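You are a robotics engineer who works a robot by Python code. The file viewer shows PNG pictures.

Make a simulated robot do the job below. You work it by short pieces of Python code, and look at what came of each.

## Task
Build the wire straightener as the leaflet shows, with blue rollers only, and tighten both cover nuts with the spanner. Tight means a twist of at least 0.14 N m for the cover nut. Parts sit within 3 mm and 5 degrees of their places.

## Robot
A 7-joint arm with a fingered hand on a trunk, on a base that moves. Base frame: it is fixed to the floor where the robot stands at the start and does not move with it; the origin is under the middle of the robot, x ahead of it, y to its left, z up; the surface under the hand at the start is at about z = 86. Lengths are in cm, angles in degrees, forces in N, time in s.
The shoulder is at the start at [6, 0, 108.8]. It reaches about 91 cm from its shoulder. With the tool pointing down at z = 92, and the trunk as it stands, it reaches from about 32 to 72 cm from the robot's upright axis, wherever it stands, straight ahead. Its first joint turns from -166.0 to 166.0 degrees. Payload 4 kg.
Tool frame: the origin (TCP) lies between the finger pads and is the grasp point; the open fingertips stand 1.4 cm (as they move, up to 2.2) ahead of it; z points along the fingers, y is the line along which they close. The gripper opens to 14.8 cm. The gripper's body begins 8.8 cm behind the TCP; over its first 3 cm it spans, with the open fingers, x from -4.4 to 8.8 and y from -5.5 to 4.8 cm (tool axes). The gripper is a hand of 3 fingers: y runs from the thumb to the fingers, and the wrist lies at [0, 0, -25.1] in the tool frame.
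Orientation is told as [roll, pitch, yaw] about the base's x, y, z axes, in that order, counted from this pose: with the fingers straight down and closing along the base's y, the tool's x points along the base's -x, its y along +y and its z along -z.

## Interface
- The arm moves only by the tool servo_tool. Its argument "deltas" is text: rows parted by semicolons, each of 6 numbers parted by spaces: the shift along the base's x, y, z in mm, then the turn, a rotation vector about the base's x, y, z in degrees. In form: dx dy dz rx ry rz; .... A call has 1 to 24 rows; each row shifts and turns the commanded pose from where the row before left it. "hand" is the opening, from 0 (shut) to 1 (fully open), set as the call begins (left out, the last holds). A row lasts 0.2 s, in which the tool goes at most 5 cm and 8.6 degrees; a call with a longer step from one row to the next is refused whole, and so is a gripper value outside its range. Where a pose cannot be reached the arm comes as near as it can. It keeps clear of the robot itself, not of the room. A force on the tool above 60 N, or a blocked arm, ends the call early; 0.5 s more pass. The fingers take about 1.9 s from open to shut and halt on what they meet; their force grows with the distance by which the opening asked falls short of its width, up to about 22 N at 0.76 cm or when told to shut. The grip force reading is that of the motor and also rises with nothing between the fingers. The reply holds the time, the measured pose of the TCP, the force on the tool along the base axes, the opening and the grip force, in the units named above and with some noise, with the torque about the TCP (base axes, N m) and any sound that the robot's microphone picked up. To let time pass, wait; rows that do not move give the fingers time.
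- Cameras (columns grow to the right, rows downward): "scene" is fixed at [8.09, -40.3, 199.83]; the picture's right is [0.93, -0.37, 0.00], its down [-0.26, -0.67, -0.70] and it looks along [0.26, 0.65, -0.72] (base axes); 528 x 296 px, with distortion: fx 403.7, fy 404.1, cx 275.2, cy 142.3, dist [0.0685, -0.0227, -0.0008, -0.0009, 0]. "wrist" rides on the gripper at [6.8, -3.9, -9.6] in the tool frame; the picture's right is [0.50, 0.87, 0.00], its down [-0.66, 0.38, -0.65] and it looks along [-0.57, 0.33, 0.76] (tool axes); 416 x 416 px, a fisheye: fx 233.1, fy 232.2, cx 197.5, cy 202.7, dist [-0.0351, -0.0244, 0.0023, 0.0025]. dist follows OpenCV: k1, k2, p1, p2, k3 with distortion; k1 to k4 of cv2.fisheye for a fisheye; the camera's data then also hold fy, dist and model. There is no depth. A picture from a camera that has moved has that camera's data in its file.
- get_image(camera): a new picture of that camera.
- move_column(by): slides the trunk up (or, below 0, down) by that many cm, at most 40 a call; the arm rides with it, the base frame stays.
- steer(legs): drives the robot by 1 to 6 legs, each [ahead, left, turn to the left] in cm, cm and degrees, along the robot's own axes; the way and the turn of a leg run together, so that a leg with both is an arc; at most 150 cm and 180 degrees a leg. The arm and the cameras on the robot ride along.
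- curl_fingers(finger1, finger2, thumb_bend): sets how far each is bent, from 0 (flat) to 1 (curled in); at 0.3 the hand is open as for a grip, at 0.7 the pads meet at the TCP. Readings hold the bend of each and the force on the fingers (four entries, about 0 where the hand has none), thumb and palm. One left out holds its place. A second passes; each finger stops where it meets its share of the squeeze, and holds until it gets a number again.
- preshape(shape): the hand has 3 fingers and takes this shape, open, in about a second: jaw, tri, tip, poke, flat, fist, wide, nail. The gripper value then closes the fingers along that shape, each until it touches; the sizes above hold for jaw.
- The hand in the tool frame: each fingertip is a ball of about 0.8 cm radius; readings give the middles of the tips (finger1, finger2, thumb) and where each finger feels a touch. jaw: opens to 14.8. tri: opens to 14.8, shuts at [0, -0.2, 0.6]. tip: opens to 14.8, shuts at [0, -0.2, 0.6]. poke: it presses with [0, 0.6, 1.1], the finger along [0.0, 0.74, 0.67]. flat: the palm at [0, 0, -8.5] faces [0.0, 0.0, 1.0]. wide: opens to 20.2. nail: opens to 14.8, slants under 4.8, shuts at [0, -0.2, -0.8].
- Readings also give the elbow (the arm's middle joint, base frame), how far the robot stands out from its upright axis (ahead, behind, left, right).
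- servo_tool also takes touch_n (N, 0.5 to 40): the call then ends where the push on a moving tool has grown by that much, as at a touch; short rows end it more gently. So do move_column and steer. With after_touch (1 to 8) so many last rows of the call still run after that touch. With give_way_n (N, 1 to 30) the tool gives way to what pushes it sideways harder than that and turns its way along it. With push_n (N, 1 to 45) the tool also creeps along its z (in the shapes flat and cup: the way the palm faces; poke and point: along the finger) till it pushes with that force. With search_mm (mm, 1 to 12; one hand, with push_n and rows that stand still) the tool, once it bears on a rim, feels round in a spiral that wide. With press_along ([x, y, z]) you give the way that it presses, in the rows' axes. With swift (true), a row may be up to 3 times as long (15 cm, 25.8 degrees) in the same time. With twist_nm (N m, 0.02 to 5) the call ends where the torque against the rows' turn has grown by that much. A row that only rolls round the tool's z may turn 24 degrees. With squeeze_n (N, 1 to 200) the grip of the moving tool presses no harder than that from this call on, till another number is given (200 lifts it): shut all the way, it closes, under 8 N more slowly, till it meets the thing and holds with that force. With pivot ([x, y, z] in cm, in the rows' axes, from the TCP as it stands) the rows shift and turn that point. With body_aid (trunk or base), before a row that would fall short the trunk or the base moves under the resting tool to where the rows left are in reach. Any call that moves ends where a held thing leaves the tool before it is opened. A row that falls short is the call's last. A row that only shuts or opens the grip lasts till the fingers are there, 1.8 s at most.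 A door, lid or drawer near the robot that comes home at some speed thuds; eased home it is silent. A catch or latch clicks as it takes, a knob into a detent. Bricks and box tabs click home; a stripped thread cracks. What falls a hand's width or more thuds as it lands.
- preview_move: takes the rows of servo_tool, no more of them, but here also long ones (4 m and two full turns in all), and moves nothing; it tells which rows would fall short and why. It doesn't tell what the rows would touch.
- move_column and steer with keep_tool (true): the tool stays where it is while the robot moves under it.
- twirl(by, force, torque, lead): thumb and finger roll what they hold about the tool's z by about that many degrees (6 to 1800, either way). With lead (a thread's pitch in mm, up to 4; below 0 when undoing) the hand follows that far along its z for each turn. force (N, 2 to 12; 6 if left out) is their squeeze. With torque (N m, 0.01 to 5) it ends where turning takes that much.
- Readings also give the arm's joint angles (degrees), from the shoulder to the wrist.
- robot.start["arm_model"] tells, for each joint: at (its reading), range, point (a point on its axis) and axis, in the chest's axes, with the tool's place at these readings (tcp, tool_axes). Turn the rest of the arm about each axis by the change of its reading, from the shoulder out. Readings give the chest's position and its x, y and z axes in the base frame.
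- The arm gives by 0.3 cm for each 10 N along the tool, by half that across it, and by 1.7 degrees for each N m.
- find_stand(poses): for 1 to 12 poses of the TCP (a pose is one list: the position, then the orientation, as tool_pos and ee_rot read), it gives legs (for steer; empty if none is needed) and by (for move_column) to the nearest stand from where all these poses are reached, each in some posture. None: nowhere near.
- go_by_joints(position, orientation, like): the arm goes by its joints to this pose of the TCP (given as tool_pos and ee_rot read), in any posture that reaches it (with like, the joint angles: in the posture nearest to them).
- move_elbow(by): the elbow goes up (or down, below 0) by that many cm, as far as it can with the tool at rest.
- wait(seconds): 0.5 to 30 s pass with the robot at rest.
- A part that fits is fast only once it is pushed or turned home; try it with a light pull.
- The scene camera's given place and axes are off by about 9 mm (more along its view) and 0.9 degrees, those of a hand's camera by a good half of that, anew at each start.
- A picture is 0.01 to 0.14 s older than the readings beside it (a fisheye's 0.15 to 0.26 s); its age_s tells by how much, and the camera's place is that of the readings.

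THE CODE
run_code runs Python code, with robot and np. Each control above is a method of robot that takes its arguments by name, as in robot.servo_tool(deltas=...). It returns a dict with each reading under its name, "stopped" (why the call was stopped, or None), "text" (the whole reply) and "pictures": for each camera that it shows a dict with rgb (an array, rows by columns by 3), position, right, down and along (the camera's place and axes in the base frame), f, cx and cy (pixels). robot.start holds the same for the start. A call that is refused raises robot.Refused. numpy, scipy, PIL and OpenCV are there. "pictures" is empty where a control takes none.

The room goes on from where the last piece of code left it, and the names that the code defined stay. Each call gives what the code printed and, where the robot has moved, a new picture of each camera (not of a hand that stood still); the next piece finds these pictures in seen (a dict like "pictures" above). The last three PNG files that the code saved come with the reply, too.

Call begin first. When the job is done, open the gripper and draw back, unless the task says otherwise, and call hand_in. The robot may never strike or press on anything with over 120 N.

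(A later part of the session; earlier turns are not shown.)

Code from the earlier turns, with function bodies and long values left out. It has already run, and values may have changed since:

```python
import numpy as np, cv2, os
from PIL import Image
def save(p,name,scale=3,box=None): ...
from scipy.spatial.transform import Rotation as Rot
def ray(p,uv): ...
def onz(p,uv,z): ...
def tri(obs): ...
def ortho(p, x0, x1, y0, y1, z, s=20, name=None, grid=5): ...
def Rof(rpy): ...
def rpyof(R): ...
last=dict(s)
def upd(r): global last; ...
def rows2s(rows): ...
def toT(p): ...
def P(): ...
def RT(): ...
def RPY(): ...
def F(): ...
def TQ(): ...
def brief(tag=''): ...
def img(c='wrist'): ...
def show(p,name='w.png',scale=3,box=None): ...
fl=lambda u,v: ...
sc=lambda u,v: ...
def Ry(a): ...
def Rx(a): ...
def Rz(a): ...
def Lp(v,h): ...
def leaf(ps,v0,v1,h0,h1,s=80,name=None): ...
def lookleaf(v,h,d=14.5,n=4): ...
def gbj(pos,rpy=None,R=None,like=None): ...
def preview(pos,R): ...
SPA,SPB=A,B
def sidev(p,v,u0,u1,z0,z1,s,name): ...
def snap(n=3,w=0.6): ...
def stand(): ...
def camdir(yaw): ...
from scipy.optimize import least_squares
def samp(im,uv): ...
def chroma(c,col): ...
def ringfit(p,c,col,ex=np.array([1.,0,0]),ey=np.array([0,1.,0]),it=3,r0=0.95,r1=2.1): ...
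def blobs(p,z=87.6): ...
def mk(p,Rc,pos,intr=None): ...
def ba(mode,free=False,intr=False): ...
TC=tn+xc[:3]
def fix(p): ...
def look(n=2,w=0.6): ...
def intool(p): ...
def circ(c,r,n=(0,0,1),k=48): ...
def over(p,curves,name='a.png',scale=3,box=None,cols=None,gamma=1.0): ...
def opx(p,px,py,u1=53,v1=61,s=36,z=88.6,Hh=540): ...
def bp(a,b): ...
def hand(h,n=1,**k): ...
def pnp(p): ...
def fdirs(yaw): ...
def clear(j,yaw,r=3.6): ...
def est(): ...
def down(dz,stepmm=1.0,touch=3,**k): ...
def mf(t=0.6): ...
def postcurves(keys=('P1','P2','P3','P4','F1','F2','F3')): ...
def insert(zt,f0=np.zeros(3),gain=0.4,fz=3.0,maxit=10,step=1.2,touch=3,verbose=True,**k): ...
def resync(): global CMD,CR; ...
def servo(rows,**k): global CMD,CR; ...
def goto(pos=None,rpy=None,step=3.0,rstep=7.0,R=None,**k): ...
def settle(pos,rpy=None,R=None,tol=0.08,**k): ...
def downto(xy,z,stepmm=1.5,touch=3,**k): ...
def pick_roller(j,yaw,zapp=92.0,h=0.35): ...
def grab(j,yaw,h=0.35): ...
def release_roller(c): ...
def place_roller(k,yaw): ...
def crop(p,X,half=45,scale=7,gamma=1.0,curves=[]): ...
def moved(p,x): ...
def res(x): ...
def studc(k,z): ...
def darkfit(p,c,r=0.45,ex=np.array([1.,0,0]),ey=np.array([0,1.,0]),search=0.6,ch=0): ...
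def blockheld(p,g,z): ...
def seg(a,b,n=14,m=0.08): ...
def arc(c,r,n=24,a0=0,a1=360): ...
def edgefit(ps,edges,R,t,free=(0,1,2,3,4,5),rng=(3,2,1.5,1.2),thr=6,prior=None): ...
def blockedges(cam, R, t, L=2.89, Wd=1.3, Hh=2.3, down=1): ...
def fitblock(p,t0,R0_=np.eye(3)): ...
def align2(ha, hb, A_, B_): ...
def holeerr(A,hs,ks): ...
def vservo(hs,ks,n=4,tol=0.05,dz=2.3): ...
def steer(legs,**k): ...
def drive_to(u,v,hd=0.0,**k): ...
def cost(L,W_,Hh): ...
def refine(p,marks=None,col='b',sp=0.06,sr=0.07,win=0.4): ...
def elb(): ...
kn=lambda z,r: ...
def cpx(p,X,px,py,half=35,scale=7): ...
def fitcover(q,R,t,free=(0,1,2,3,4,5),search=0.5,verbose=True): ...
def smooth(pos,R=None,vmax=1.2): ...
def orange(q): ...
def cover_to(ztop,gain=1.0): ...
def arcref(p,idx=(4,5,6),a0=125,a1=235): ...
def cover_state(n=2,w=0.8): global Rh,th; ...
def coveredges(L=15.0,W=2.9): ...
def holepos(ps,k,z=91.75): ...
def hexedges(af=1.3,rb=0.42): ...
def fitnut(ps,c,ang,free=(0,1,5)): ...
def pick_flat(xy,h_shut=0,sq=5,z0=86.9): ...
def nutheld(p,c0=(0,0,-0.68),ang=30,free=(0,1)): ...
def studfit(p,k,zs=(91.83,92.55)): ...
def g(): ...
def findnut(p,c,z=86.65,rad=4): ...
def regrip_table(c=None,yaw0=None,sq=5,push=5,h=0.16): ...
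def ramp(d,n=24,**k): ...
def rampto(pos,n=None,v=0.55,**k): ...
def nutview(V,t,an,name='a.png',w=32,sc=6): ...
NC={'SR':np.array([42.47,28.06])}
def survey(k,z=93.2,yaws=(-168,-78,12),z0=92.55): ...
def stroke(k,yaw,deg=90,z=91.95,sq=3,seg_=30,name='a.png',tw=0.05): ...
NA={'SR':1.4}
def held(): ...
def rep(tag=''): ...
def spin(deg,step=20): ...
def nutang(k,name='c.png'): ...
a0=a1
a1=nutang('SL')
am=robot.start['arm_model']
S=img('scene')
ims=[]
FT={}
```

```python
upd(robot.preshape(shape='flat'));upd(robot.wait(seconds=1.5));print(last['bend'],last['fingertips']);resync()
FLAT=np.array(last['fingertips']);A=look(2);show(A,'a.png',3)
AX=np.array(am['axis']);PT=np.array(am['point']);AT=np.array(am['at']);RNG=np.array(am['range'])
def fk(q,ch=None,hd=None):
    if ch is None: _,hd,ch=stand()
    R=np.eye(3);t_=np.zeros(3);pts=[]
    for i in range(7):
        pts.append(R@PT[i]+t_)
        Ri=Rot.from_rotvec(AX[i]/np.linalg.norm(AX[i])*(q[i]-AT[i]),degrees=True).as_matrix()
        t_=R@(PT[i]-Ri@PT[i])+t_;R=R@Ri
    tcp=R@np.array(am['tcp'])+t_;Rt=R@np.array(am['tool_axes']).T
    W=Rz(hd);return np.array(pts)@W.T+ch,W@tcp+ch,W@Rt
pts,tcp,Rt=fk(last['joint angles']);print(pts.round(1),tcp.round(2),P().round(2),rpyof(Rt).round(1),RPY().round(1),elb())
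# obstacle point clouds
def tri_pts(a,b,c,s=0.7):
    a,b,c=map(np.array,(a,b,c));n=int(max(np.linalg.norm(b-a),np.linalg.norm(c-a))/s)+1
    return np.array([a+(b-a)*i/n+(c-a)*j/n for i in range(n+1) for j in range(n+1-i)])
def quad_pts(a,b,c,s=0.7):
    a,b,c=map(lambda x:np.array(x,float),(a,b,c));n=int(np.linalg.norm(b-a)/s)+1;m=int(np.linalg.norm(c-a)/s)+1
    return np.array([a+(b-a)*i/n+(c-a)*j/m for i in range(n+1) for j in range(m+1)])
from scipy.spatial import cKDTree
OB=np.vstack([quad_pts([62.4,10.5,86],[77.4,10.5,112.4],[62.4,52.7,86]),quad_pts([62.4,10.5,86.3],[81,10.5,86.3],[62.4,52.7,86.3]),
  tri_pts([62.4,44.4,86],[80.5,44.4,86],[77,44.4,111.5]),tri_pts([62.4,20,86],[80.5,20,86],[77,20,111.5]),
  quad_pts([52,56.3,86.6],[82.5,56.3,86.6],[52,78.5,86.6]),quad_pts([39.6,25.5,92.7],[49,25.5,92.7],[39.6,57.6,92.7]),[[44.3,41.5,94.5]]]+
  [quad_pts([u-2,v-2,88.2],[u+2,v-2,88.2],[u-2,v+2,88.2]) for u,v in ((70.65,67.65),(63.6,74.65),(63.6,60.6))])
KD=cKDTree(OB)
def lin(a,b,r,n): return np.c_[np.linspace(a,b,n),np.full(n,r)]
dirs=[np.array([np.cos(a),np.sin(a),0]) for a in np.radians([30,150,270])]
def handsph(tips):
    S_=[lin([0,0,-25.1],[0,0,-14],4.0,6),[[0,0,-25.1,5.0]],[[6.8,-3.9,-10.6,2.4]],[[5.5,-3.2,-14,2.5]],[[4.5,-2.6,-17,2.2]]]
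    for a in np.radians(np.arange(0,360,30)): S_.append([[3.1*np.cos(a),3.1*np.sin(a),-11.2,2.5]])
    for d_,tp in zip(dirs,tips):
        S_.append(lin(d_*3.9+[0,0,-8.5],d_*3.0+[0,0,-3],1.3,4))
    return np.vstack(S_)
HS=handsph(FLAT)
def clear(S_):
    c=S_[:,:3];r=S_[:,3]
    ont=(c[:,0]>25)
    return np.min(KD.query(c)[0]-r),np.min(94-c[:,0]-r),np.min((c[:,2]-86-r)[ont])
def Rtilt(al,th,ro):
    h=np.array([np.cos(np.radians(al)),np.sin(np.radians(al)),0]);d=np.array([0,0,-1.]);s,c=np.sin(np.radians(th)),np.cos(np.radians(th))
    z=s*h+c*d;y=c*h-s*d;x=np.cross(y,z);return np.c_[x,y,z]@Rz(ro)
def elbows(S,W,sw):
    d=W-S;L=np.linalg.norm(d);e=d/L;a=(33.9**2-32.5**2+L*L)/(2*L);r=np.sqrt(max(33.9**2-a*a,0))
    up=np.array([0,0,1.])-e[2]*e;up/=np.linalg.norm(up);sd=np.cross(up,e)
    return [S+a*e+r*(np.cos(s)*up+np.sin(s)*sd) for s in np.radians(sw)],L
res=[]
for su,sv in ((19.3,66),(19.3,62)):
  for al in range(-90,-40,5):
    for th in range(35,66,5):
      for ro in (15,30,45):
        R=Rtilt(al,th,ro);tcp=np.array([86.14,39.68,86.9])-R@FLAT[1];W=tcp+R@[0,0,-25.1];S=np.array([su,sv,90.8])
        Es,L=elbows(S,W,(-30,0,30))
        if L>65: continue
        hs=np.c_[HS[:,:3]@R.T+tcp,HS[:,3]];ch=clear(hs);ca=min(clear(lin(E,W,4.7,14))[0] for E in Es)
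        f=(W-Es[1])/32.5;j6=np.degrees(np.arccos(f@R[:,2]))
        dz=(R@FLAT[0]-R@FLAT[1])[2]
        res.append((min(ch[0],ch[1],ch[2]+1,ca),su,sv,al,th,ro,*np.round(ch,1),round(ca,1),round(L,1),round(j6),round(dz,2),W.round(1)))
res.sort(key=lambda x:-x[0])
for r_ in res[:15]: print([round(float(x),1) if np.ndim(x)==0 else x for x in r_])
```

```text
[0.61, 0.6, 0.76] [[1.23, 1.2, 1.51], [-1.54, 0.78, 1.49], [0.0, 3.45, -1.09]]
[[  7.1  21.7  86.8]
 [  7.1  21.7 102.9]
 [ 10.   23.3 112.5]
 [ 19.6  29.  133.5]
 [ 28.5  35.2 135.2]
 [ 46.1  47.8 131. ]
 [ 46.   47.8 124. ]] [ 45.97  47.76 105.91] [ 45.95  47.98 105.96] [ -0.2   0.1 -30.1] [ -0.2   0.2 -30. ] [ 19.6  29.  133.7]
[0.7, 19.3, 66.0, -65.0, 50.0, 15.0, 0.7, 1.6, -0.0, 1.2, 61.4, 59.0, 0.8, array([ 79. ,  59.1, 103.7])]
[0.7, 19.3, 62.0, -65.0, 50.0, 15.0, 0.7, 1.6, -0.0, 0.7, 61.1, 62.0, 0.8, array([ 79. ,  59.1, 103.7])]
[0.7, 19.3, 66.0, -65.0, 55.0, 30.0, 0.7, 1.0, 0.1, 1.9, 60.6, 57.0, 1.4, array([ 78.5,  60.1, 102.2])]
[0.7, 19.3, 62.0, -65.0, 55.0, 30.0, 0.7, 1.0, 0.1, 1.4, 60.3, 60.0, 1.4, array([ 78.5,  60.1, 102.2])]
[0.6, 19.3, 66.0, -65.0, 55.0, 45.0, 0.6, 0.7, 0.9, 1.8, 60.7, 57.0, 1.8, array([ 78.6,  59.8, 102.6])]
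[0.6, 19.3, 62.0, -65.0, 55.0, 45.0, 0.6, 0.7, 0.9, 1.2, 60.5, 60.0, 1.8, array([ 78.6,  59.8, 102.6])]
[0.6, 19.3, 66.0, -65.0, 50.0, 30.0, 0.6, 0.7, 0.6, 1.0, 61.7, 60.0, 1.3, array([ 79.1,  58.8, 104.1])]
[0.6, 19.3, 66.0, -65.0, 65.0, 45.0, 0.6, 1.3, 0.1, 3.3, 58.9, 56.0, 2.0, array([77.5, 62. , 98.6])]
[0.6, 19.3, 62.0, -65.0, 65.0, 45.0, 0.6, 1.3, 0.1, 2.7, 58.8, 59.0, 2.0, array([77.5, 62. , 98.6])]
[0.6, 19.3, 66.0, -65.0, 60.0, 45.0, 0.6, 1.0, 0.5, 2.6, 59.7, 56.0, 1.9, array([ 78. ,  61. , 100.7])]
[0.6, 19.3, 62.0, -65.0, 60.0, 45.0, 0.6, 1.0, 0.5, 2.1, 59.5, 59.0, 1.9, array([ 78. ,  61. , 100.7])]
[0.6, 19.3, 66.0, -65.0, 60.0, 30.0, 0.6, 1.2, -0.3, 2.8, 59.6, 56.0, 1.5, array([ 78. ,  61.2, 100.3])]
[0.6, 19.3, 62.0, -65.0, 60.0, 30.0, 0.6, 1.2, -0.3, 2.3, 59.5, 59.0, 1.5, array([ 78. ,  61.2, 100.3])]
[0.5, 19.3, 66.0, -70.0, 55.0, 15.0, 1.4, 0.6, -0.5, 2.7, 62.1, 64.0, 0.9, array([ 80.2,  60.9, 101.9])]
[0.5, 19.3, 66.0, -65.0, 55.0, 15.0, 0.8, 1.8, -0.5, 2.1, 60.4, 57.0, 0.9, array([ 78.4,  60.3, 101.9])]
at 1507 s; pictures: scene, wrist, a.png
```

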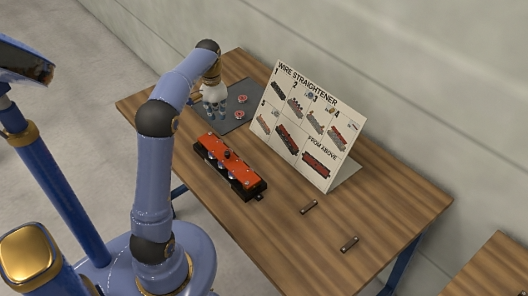

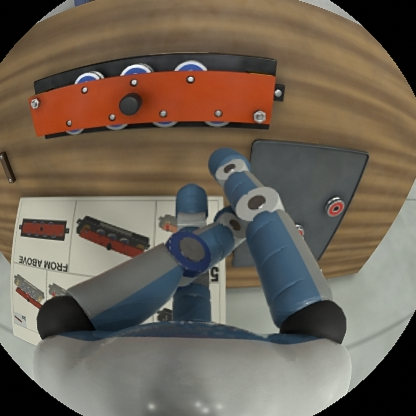

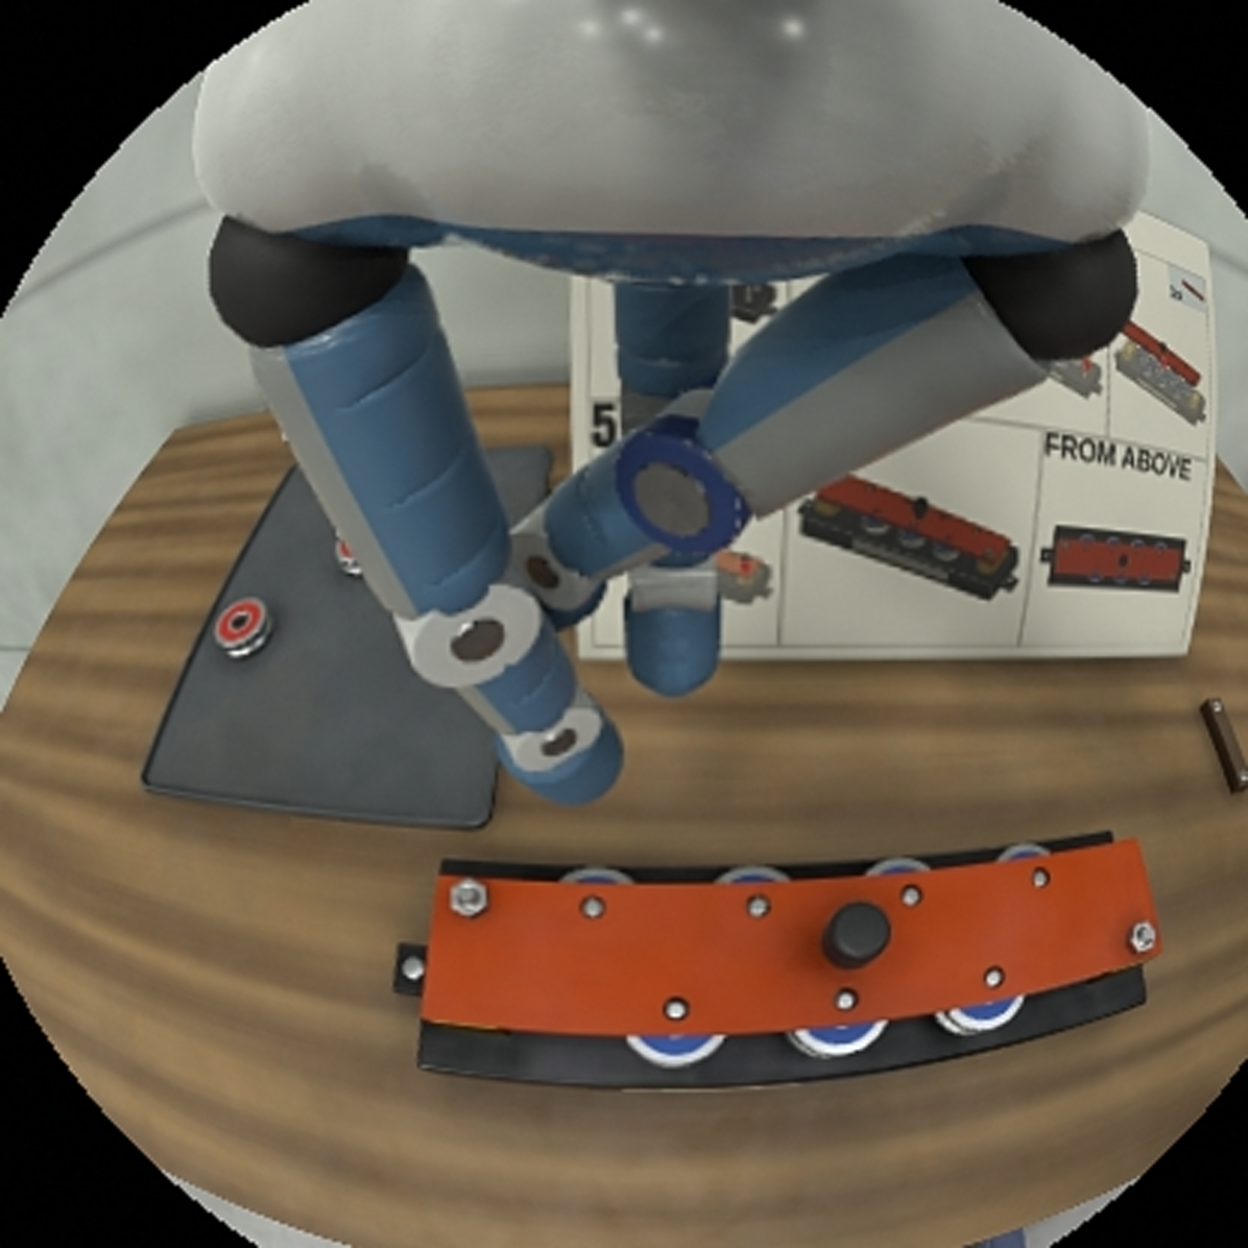

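```python
def poly(pts,n=12):
    pts=np.array(pts,float);return np.vstack([np.linspace(pts[i],pts[i+1],n) for i in range(len(pts)-1)])
MOD=[poly([[62.4,10.5,86],[77.2,10.5,112.3],[77.2,52.6,112.3],[62.4,52.6,86],[81,52.6,86],[81,10.5,86]]),poly([[62.4,44.2,86],[80,44.2,86],[77,44.2,111.5]]),poly([[62.4,20,86],[80,20,86],[77,20,111.5]]),poly([[93.5,-10,86],[93.5,90,86]],40),circ([86.14,39.68,86.47],0.7)]
ims=[]
for p in (SPA,SPB):
    q=p if p.get('fixed') else fix(p)
    a_=over(q,[],None,5,(0,150,160,350),gamma=0.8);b_=over(q,MOD,None,5,(0,150,160,350),gamma=0.8);ims.append(np.hstack([a_,b_]))
Image.fromarray(ims[0]).save('a.png');Image.fromarray(ims[1]).save('b.png')
```

```text
at 1507 s; pictures: a.png, b.png
```

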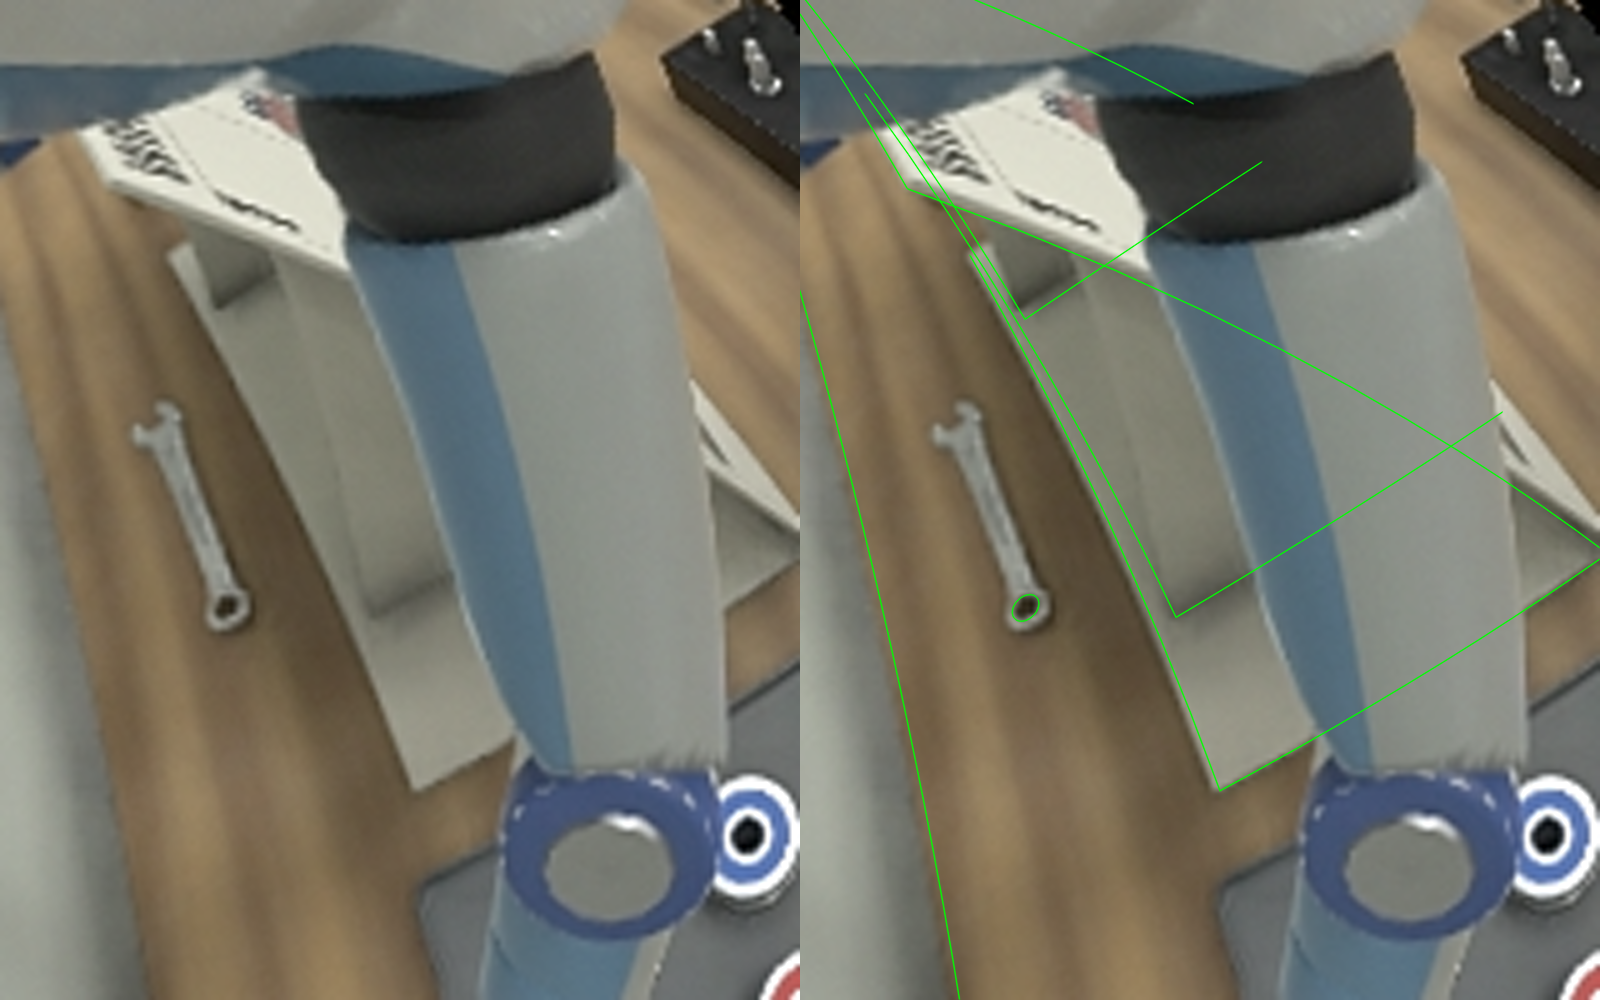

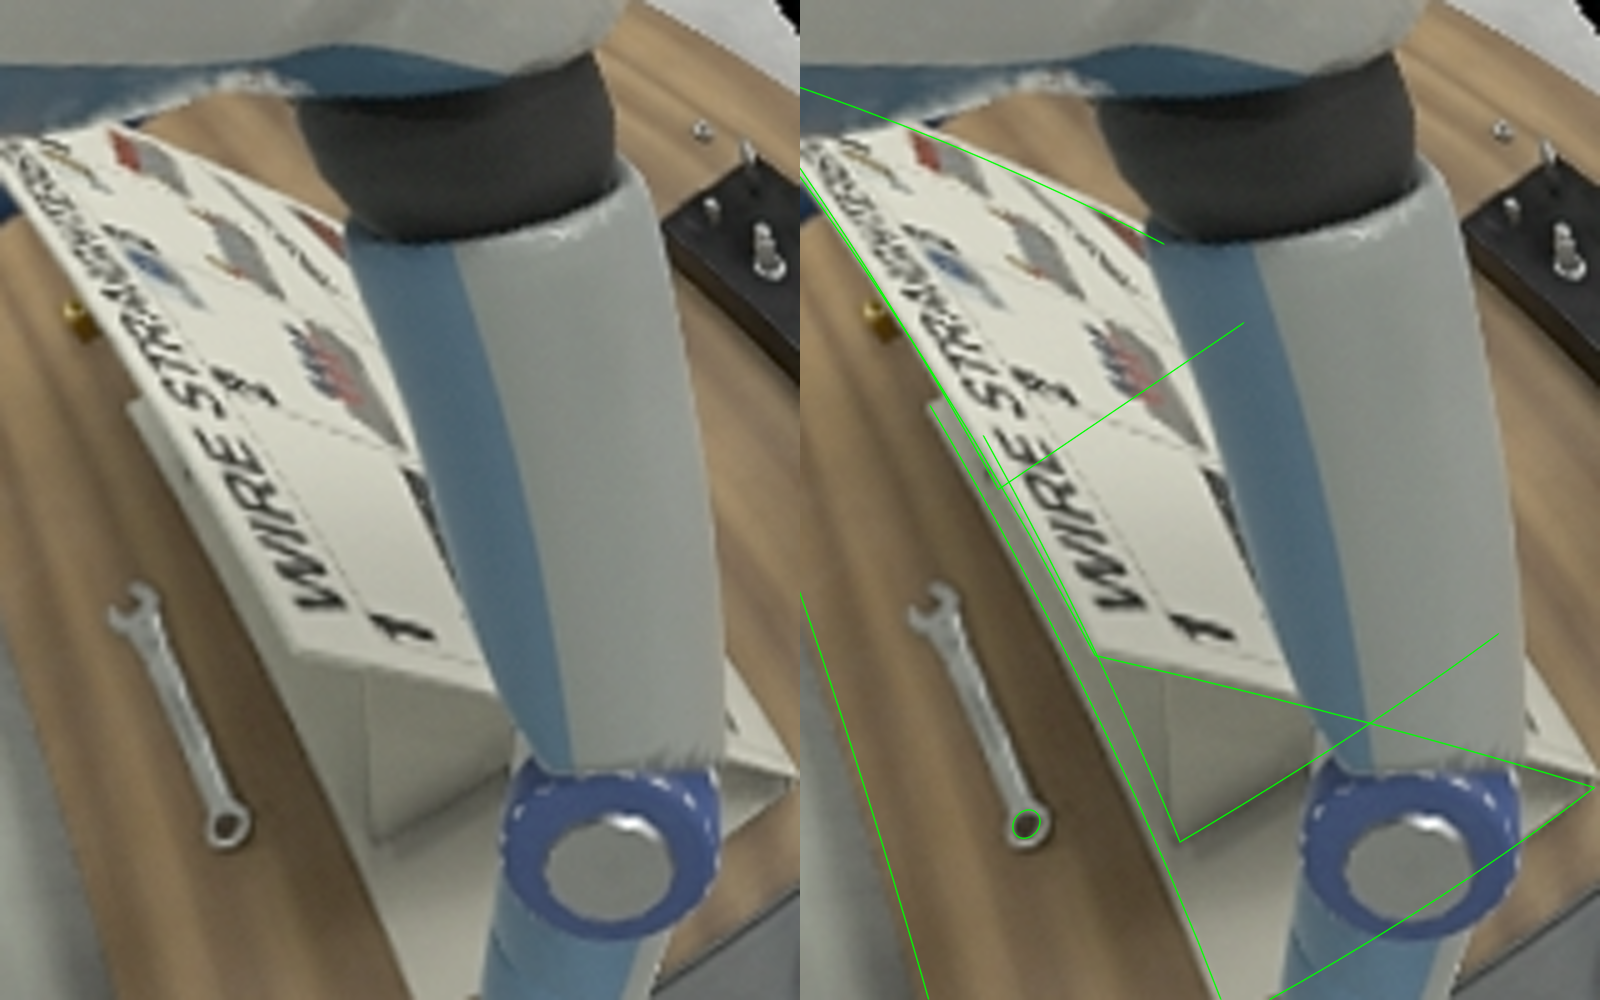

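```python
for p,pp in ((SPA,[(280,260),(325,430),(368,615)]),(SPB,[(365,680),(372,840)])):
    q=p if p.get('fixed') else fix(p)
    for x,y in pp:
        uv=[160-(x+.5)/5-.5,350-(y+.5)/5-.5];d=np.ravel(ray(q,uv));s=(44.2-q['position'][1])/d[1];print((q['position']+s*d).round(1))
```

```text
[ 75.1  44.2 102.8]
[77.3 44.2 96. ]
[80.2 44.2 86.3]
[76.8 44.2 97.5]
[80.2 44.2 86.5]
at 1507 s; pictures: none, as the robot has not moved
```

```python
OB=np.vstack([quad_pts([62.4,10.5,86],[77.4,10.5,112.4],[62.4,52.7,86]),quad_pts([62.4,10.5,86.3],[81,10.5,86.3],[62.4,52.7,86.3]),
  tri_pts([62.4,44.3,86],[80.4,44.3,86],[74.2,44.3,106.5]),tri_pts([62.4,20,86],[80.4,20,86],[74.2,20,106.5]),
  quad_pts([52,56.3,86.6],[82.5,56.3,86.6],[52,78.5,86.6]),quad_pts([39.6,25.5,92.7],[49,25.5,92.7],[39.6,57.6,92.7]),[[44.3,41.5,94.5]]]+
  [quad_pts([u-2,v-2,88.2],[u+2,v-2,88.2],[u-2,v+2,88.2]) for u,v in ((70.65,67.65),(63.6,74.65),(63.6,60.6))])
KD=cKDTree(OB)
res=[]
for su,sv in ((19.3,66),):
  for al in range(-90,-50,3):
    for th in range(35,66,3):
      for ro in range(20,200,15):
        R=Rtilt(al,th,ro);tcp=np.array([86.14,39.68,86.9])-R@FLAT[1];W=tcp+R@[0,0,-25.1];S=np.array([su,sv,90.8])
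        Es,L=elbows(S,W,(-30,0,30))
        if L>65: continue
        hs=np.c_[HS[:,:3]@R.T+tcp,HS[:,3]];ch=clear(hs);ca=min(clear(lin(E,W,4.7,14))[0] for E in Es)
        f=(W-Es[1])/32.5;j6=np.degrees(np.arccos(f@R[:,2]))
        dz=(R@FLAT[0]-R@FLAT[1])[2]
        if dz<0.7: continue
        res.append((min(ch[0],ch[1],ch[2]+1,ca),su,sv,al,th,ro,*np.round(ch,1),round(ca,1),round(L,1),round(j6),round(dz,2),W.round(1),(tcp+R@TC).round(1)))
res.sort(key=lambda x:-x[0])
for r_ in res[:12]+[r for r in res if r[4]<=50][:8]: print([round(float(x),1) if np.ndim(x)==0 else x for x in r_])
```

```text
[2.2, 19.3, 66.0, -78.0, 53.0, 95.0, 3.1, 2.5, 1.4, 2.2, 65.0, 76.0, 2.2, array([ 82.6,  59.6, 104.2]), array([ 88.9,  44.6, 100.9])]
[2.2, 19.3, 66.0, -78.0, 56.0, 95.0, 2.9, 2.7, 1.2, 2.8, 64.5, 74.0, 2.2, array([ 82.4,  60.5, 103.1]), array([ 88.7,  45.3, 100.7])]
[2.2, 19.3, 66.0, -75.0, 56.0, 95.0, 2.8, 3.0, 1.2, 2.4, 63.5, 70.0, 2.2, array([ 81.3,  60.3, 103.1]), array([ 88.4,  45.5, 100.7])]
[2.1, 19.3, 66.0, -69.0, 59.0, 80.0, 2.1, 2.2, 1.1, 2.4, 61.1, 61.0, 2.4, array([ 79.2,  60.7, 101.8]), array([89.3, 47.7, 99.3])]
[2.1, 19.3, 66.0, -78.0, 56.0, 110.0, 2.9, 4.1, 1.1, 2.5, 64.1, 73.0, 2.0, array([ 82. ,  60.3, 103.2]), array([ 86.5,  44.5, 101.2])]
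[2.1, 19.3, 66.0, -75.0, 56.0, 110.0, 2.5, 4.2, 1.1, 2.2, 63.1, 69.0, 2.0, array([ 80.9,  60.1, 103.2]), array([ 86.2,  44.5, 101.2])]
[2.0, 19.3, 66.0, -81.0, 56.0, 125.0, 2.5, 4.0, 1.0, 2.8, 64.7, 77.0, 1.7, array([ 82.6,  60.5, 103.2]), array([ 84.3,  44.1, 101.2])]
[2.0, 19.3, 66.0, -78.0, 56.0, 125.0, 2.2, 4.5, 1.0, 2.4, 63.7, 73.0, 1.7, array([ 81.5,  60.3, 103.2]), array([ 84.1,  44. , 101.2])]
[2.0, 19.3, 66.0, -72.0, 56.0, 95.0, 2.4, 3.3, 1.2, 2.0, 62.4, 65.0, 2.2, array([ 80.2,  60. , 103.1]), array([ 88.1,  45.6, 100.7])]
[2.0, 19.3, 66.0, -78.0, 53.0, 110.0, 2.8, 4.0, 1.3, 2.0, 64.6, 75.0, 1.9, array([ 82.1,  59.5, 104.3]), array([ 86.6,  43.7, 101.4])]
[2.0, 19.3, 66.0, -78.0, 59.0, 95.0, 2.8, 2.8, 1.0, 3.3, 64.1, 73.0, 2.3, array([ 82.2,  61.3, 102. ]), array([ 88.6,  46. , 100.4])]
[2.0, 19.3, 66.0, -75.0, 59.0, 95.0, 2.6, 3.2, 1.0, 2.9, 63.0, 69.0, 2.3, array([ 81.1,  61.1, 102. ]), array([ 88.2,  46.1, 100.4])]
[1.2, 19.3, 66.0, -78.0, 50.0, 125.0, 2.4, 4.3, 1.5, 1.2, 64.7, 75.0, 1.5, array([ 81.9,  58.5, 105.3]), array([ 84.4,  42.5, 101.6])]
[1.2, 19.3, 66.0, -75.0, 50.0, 95.0, 2.7, 2.6, 1.6, 1.2, 64.5, 73.0, 2.1, array([ 81.8,  58.5, 105.2]), array([ 88.8,  44. , 101.1])]
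[1.0, 19.3, 66.0, -78.0, 50.0, 140.0, 1.4, 4.8, 1.5, 1.0, 64.2, 74.0, 1.1, array([ 81.5,  58.5, 105.2]), array([ 82. ,  42.4, 101.2])]
[1.0, 19.3, 66.0, -66.0, 50.0, 20.0, 1.9, 1.0, 0.2, 1.2, 61.9, 61.0, 1.0, array([ 79.4,  59.1, 103.8]), array([90.6, 52.5, 93.5])]
[1.0, 19.3, 66.0, -72.0, 50.0, 80.0, 2.6, 1.1, 1.8, 1.0, 63.9, 69.0, 2.1, array([ 81.1,  58.5, 105. ]), array([ 90.3,  45.6, 100.1])]
[0.9, 19.3, 66.0, -63.0, 50.0, 20.0, 1.6, 1.7, 0.2, 0.9, 60.9, 57.0, 1.0, array([ 78.4,  58.7, 103.8]), array([89.9, 52.7, 93.5])]
[0.9, 19.3, 66.0, -75.0, 50.0, 110.0, 2.2, 4.1, 1.5, 0.9, 64.2, 72.0, 1.9, array([ 81.4,  58.3, 105.3]), array([ 86.6,  43. , 101.6])]
[0.8, 19.3, 66.0, -75.0, 50.0, 80.0, 3.0, 0.8, 1.8, 1.5, 64.8, 74.0, 2.1, array([ 82.1,  58.8, 105. ]), array([ 90.6,  45.4, 100.1])]
at 1507 s; pictures: none, as the robot has not moved
```

```python
goto([43,30,111],[0,0,-30],step=3);brief();print(elb())
drive_to(0.9,65.5,0);print(elb(),P().round(1))
ch=stand()[2];upd(robot.move_column(by=float(90.3-ch[2])));resync();print(stand(),P().round(1))
```

```text
t 1508.6 P [ 42.95  30.07 111.04] rpy [  0.1  -0.1 -30. ] F [ 0.5 -0.2 -0.8] T [-0.01 -0.01  0.01] gap 0.02 gf 0.1 stop None
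[ 11.2  22.6 136.5]
stand (array([ 1.13, 67.48]), -0.5, array([  1.19,  67.3 , 102.87])) None
[ 11.4  68.1 136.4] [ 43.   75.5 111. ]
(array([ 1.13, 67.45]), -0.5, array([ 1.17, 67.31, 90.37])) [43.1 75.4 98.5]
at 1514 s; pictures: scene, wrist
```

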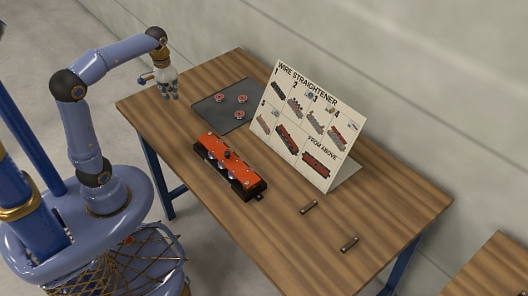

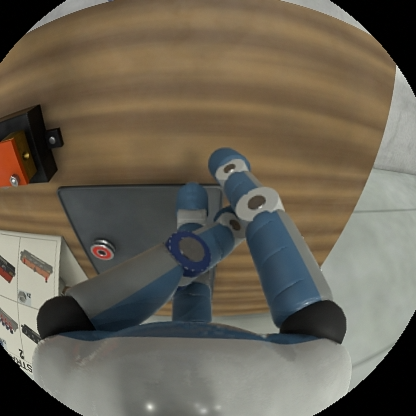

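```python
drive_to(9,65,0);
drive_to(13.3,65,0,touch_n=8);print(stand(),P().round(1),elb(),last['joint angles'])
S=img('scene');save(S['rgb'][60:296,0:300].copy(),'a.png',4)
```

```text
stand (array([ 9.44, 65.08]), -0.5, array([ 9.15, 64.89, 90.31])) None
stand (array([13.02, 64.94]), -0.8, array([12.95, 64.77, 90.31])) None
(array([13.02, 64.94]), -0.8, array([12.95, 64.77, 90.31])) [54.7 73.  98.3] [ 22.8  65.6 123.7] [-14.3, 1.0, -0.7, 96.1, 0.0, 82.9, -46.9]
at 1517 s; pictures: scene, wrist, a.png
```

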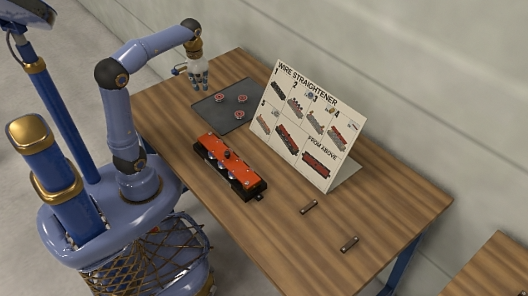

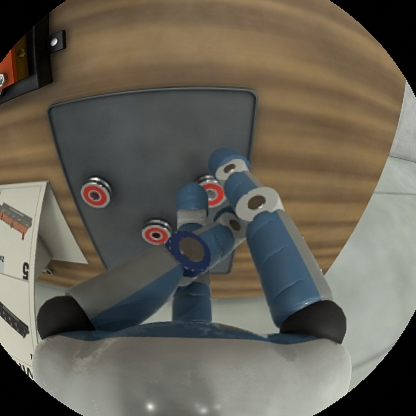

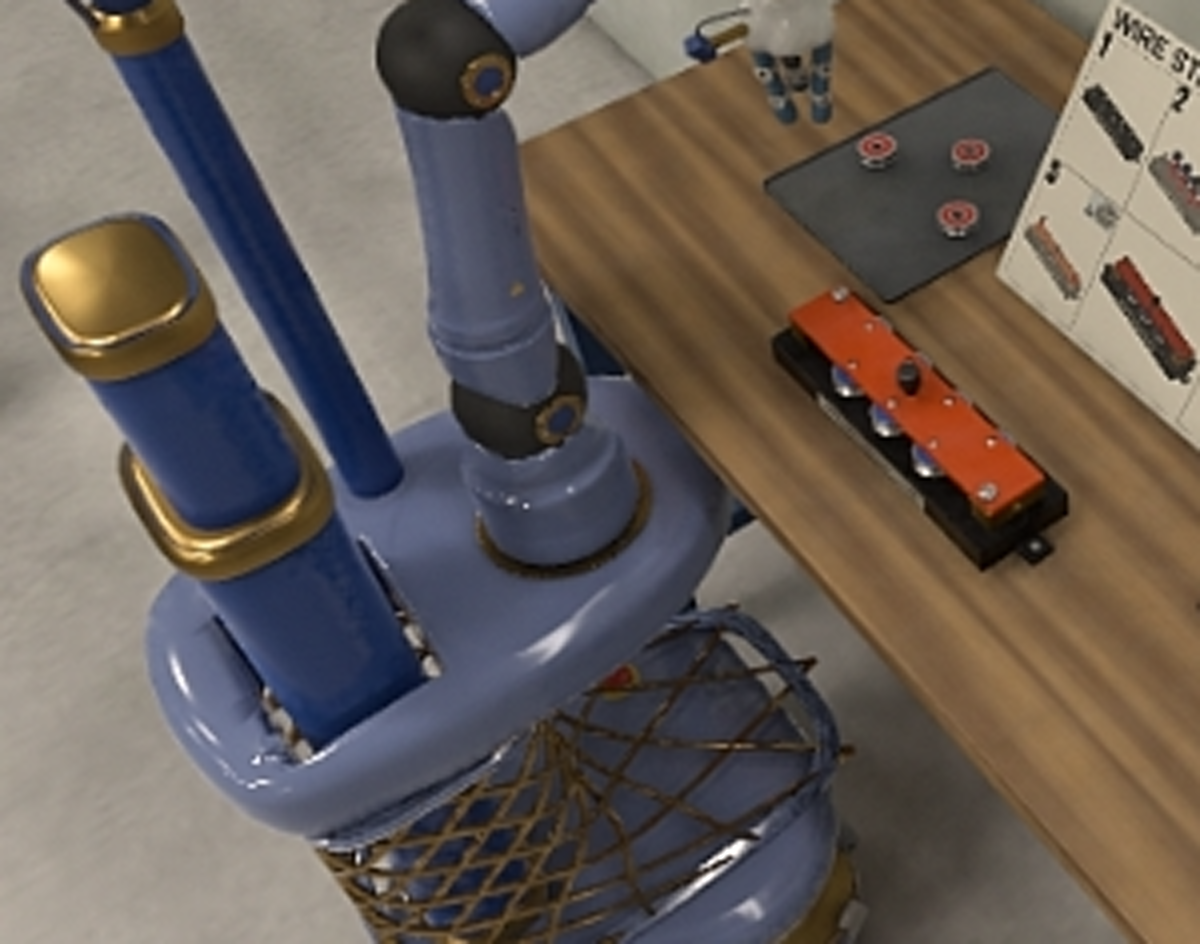

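```python
def ik(pos,R,q0,w3=0.01):
    _,hd,ch=stand()
    def f(q):
        pts,t_,Rt=fk(q,ch,hd);return np.r_[t_-pos,Rot.from_matrix(Rt@R.T).as_rotvec(degrees=True)*0.3,w3*q[2]]
    s=least_squares(f,np.clip(q0,RNG[:,0]+.1,RNG[:,1]-.1),bounds=(RNG[:,0],RNG[:,1]));return s.x,np.linalg.norm(s.fun[:6])
def armclear(q,hs=None):
    hs=HS if hs is None else hs
    pts,tcp,R=fk(q);h_=np.c_[hs[:,:3]@R.T+tcp,hs[:,3]]
    return np.round(clear(h_),1),np.round(clear(np.vstack([lin(pts[3],pts[5],4.7,14),lin(pts[1],pts[3],5.2,14)]))[[0,2][0]],1)
def pathcheck(way,q=None,n=4,hs=None):
    q=np.array(last['joint angles']) if q is None else q;p0,R0=P(),RT()
    for p1,R1 in way:
        rv=Rot.from_matrix(R1@R0.T).as_rotvec()
        for s in np.linspace(0,1,n+1)[1:]:
            q,e=ik(p0+(p1-p0)*s,Rot.from_rotvec(rv*s).as_matrix()@R0,q);print((p0+(p1-p0)*s).round(1),q.round(0),round(e,2),*armclear(q,hs))
        p0,R0=np.array(p1,float),R1;print('-')
def tippose(tip,al,th,ro):
    R=Rtilt(al,th,ro);return np.array(tip,float)-R@FLAT[1],R
for a_ in ((-75,0,100),(-40,30,100),(0,0,100)): print(rpyof(Rtilt(*a_)).round(1))
way=[tippose([66,72,97],-60,10,100),tippose([80,60,94],-72,52,100),tippose([85.5,52,91],-75,55,100),tippose([86.14,39.68,86.9],-75,55,100)]
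pathcheck(way)
```

```text
[ 0.  0. 95.]
[ -5.7  29.5 128.5]
[  0.   0. 170.]
[57.8 72.5 98.4] [-14.   7.   0.  89.  -3.  86. -81.] 0.0 [11.8 30.3 14. ] 15.8
[60.9 72.  98.5] [ -14.   13.    0.   82.   -6.   87. -116.] 0.0 [11.7 27.4 13.9] 15.2
[64.  71.5 98.6] [ -14.   16.    0.   77.   -8.   87. -151.] 0.0 [11.7 24.8 13.9] 14.7
[67.1 71.1 98.8] [  22.   27.   54.   72.  -31.   91. -172.] 0.06 [11.7 19.5 13.9] 12.4
-
[70.4 68.4 98.1] [   9.   27.   36.   70.  -36.   88. -172.] 0.05 [10.6 17.2 12.6] 12.5
[73.8 65.7 97.5] [  -6.   29.   15.   67.  -38.   84. -172.] 0.03 [ 9.1 14.8 11.3] 12.5
[77.1 63.  96.9] [ -16.   34.    0.   64.  -42.   81. -170.] 0.0 [ 8.  12.4  9.9] 12.1
[80.4 60.3 96.2] [ -15.   41.   -0.   59.  -53.   81. -164.] 0.0 [7.9 9.8 8.5] 10.9
-
[81.8 58.3 95.5] [ -13.   44.   -0.   56.  -53.   81. -165.] 0.0 [7.1 8.4 7.7] 10.1
[83.2 56.3 94.7] [ -11.   47.   -0.   52.  -54.   80. -167.] 0.0 [6.3 7.  6.9] 9.2
[84.5 54.4 94. ] [ -10.   50.   -0.   47.  -55.   80. -168.] 0.0 [5.5 5.7 6.1] 8.2
[85.9 52.4 93.2] [  -8.   55.   -0.   40.  -55.   81. -170.] 0.0 [4.9 4.3 5.3] 6.9
-
[86.1 49.3 92.2] [  -5.   54.   -0.   43.  -56.   77. -170.] 0.0 [4.8 4.1 4.3] 6.4
[86.2 46.2 91.2] [  -2.   54.   -0.   45.  -56.   74. -170.] 0.0 [4.  4.  3.3] 5.8
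[86.4 43.2 90.1] [   1.   55.   -0.   45.  -56.   71. -171.] 0.0 [3.4 3.8 2.2] 5.2
[86.6 40.1 89.1] [   4.   56.    0.   45.  -57.   68. -172.] 0.0 [2.8 3.6 1.2] 3.1
-
at 1517 s; pictures: none, as the robot has not moved
```

```python
AL,TH,RO=-74,56,88
way=[tippose([66,72,97],-90,10,80),tippose([80,60,94],AL,TH,RO),tippose([85,54,92],AL,TH,RO),tippose([86.14,39.68,86.9],AL,TH,RO)]
pathcheck(way,n=2)
def status():
    print('tip',(P()+RT()@np.array(last['fingertips'][1])).round(2),'F',F().round(1),'q',last['joint angles'],'clear',*armclear(last['joint angles']),'chest',stand()[2],last['stopped'])
for p_,R_ in way[:2]:
    r=goto(p_,R=R_,step=2,rstep=6);status()
    if r['stopped']:break
A=look(2);over(A,MOD,'a.png',3);
```

```text
[60.9 71.9 98.5] [ -13.   14.    0.   80.   -4.   90. -112.] 0.0 [11.7 26.7 13.9] 15.0
[67.  70.9 98.7] [   0.   25.   21.   66.  -18.   94. -172.] 0.03 [11.8 19.6 14. ] 13.0
-
[73.9 65.8 97.4] [  -5.   34.   20.   60.  -44.   93. -172.] 0.04 [ 9.  13.8 11.2] 11.4
[80.7 60.6 96.1] [ -13.   43.    8.   57.  -61.   86. -172.] 0.02 [7.7 8.3 8.3] 10.2
-
[83.2 57.6 95.1] [  -1.   50.   28.   52.  -77.   91. -172.] 0.2 [6.7 6.  7.3] 7.6
[85.7 54.6 94.1] [   4.   54.   37.   49.  -86.   90. -172.] 0.9 [5.4 4.3 6. ] 5.8
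-
[86.3 47.4 91.5] [  11.   54.   35.   53.  -86.   83. -172.] 0.83 [3.8 3.6 3.5] 4.6
[86.8 40.3 89. ] [  17.   56.   33.   54.  -87.   75. -172.] 1.09 [2.1 3.2 0.8] 2.5
-
tip [65.96 71.92 97.08] F [-0.5  0.3 -0.3] q [-0.8, 24.8, 19.6, 65.7, -17.8, 93.9, -172.8] clear [11.9 19.5 14.1] 13.0 chest [12.95 64.79 90.3 ] None
tip [80.13 60.12 94.32] F [ 0.9 -0.3  0.4] q [-11.3, 44.0, 11.0, 56.0, -63.6, 87.9, -172.2] clear [8.  8.2 8.6] 9.9 chest [12.97 64.76 90.3 ] None
at 1525 s; pictures: scene, wrist, a.png
```

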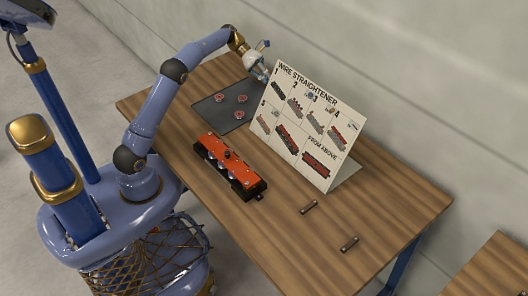

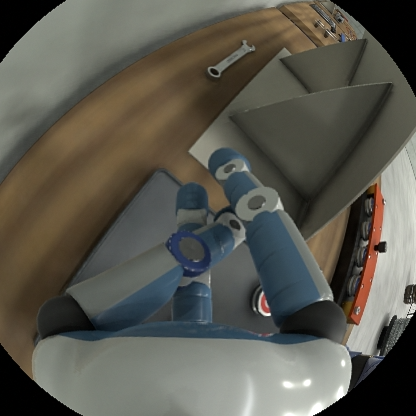

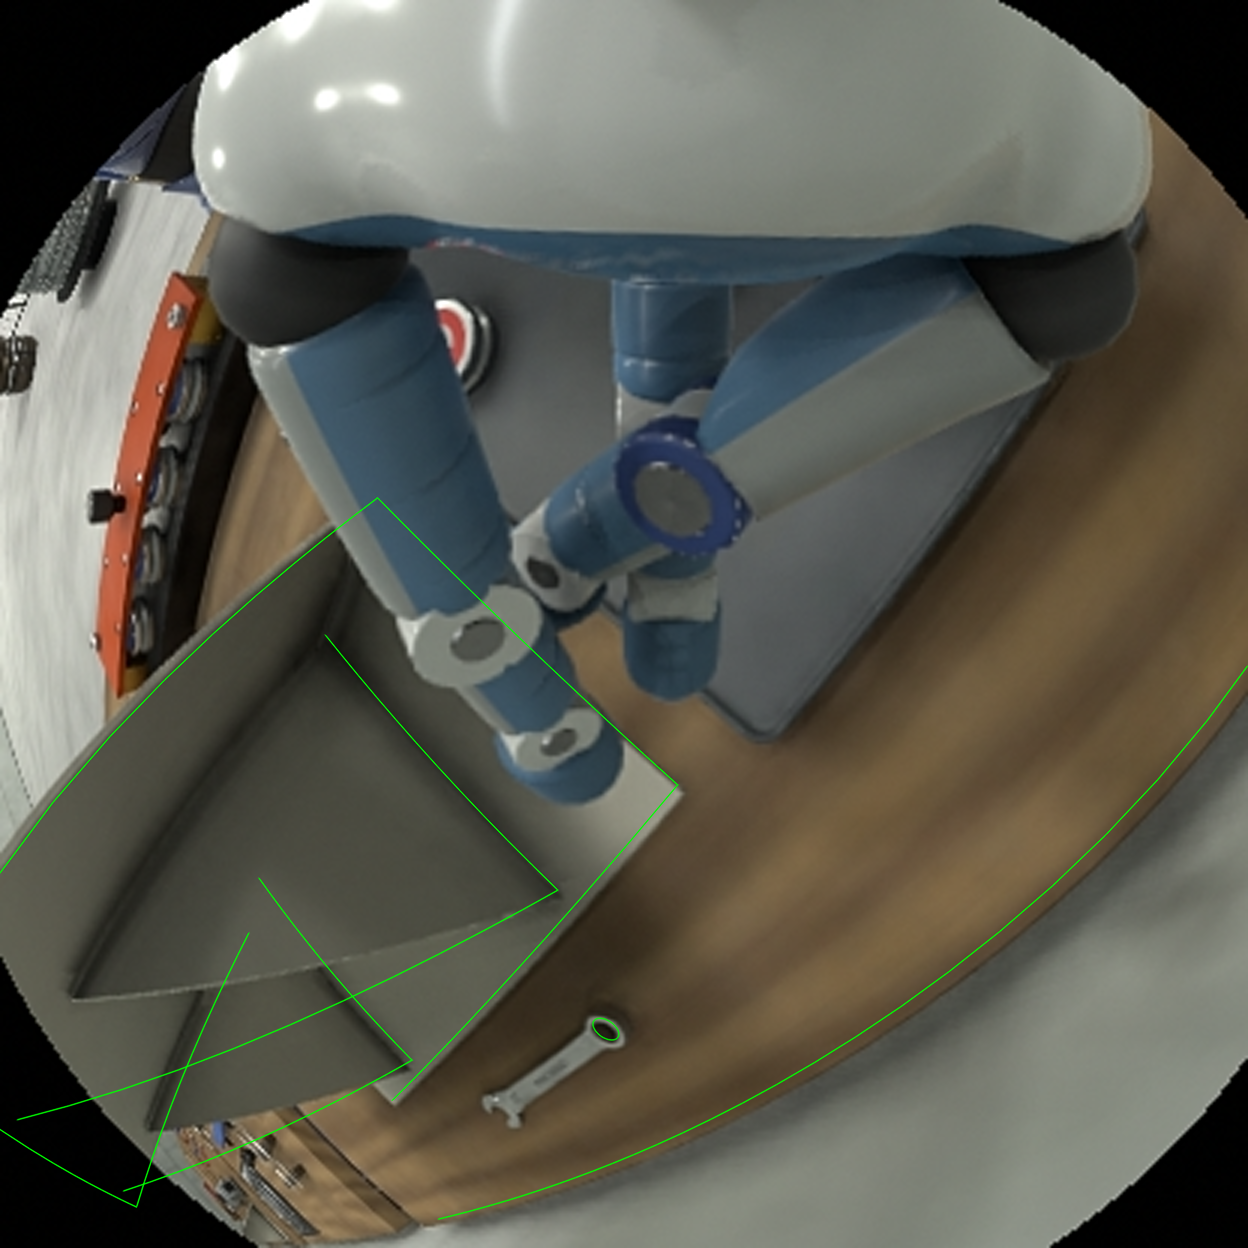

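```python
LANE=[A]
uv=[415-(75+.5)/3+.5,415-(997+.5)/3+.5];d=np.ravel(ray(A,uv));print('gusset apex',(A['position']+(44.2-A['position'][1])/d[1]*d).round(1))
AL,TH,RO=-76,56,112
way=[tippose([81,58,93],AL,TH,RO),tippose([85,52,90.5],AL,TH,RO),tippose([86.14,39.68,86.9],AL,TH,RO)]
pathcheck(way,n=2)
for p_,R_ in way[:2]:
    r=goto(p_,R=R_,step=1.2,rstep=5);status()
    if r['stopped']:break
A=look(3);LANE.append(A);over(A,MOD,'a.png',3);ortho(A,80,94,18,46,86.45,40,'b.png',2);
```

```text
gusset apex [ 74.3  44.2 106.5]
[80.9 59.5 95.8] [ -16.   44.    0.   56.  -57.   84. -162.] 0.0 [7.2 9.3 7.8] 10.4
[81.1 58.3 95.3] [ -14.   45.   -0.   56.  -57.   84. -149.] 0.0 [6.6 9.4 7.2] 10.1
-
[83.1 55.3 94. ] [ -11.   48.   -0.   52.  -57.   81. -152.] 0.0 [5.3 7.4 5.9] 8.9
[85.1 52.3 92.8] [  -8.   53.   -0.   45.  -57.   80. -155.] 0.0 [4.2 5.4 4.7] 7.3
-
[85.6 46.1 91. ] [  -2.   53.   -0.   47.  -57.   74. -156.] 0.0 [3.8 4.8 2.9] 6.1
[86.2 40.  89.2] [   3.   56.   -0.   46.  -58.   69. -158.] 0.0 [2.6 4.2 1.1] 3.4
-
tip [81.01 57.93 93.19] F [-0.1 -0.1 -0.2] q [-9.2, 45.4, 10.8, 55.1, -63.7, 87.3, -148.2] clear [6.7 9.2 7.3] 9.4 chest [12.97 64.77 90.32] None
tip [85.01 52.12 90.56] F [ 0.8  0.1 -0.2] q [-4.5, 53.6, 9.4, 44.3, -64.1, 82.8, -154.1] clear [4.3 5.2 4.7] 6.7 chest [12.96 64.76 90.32] None
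at 1529 s; pictures: scene, wrist, a.png, b.png
```

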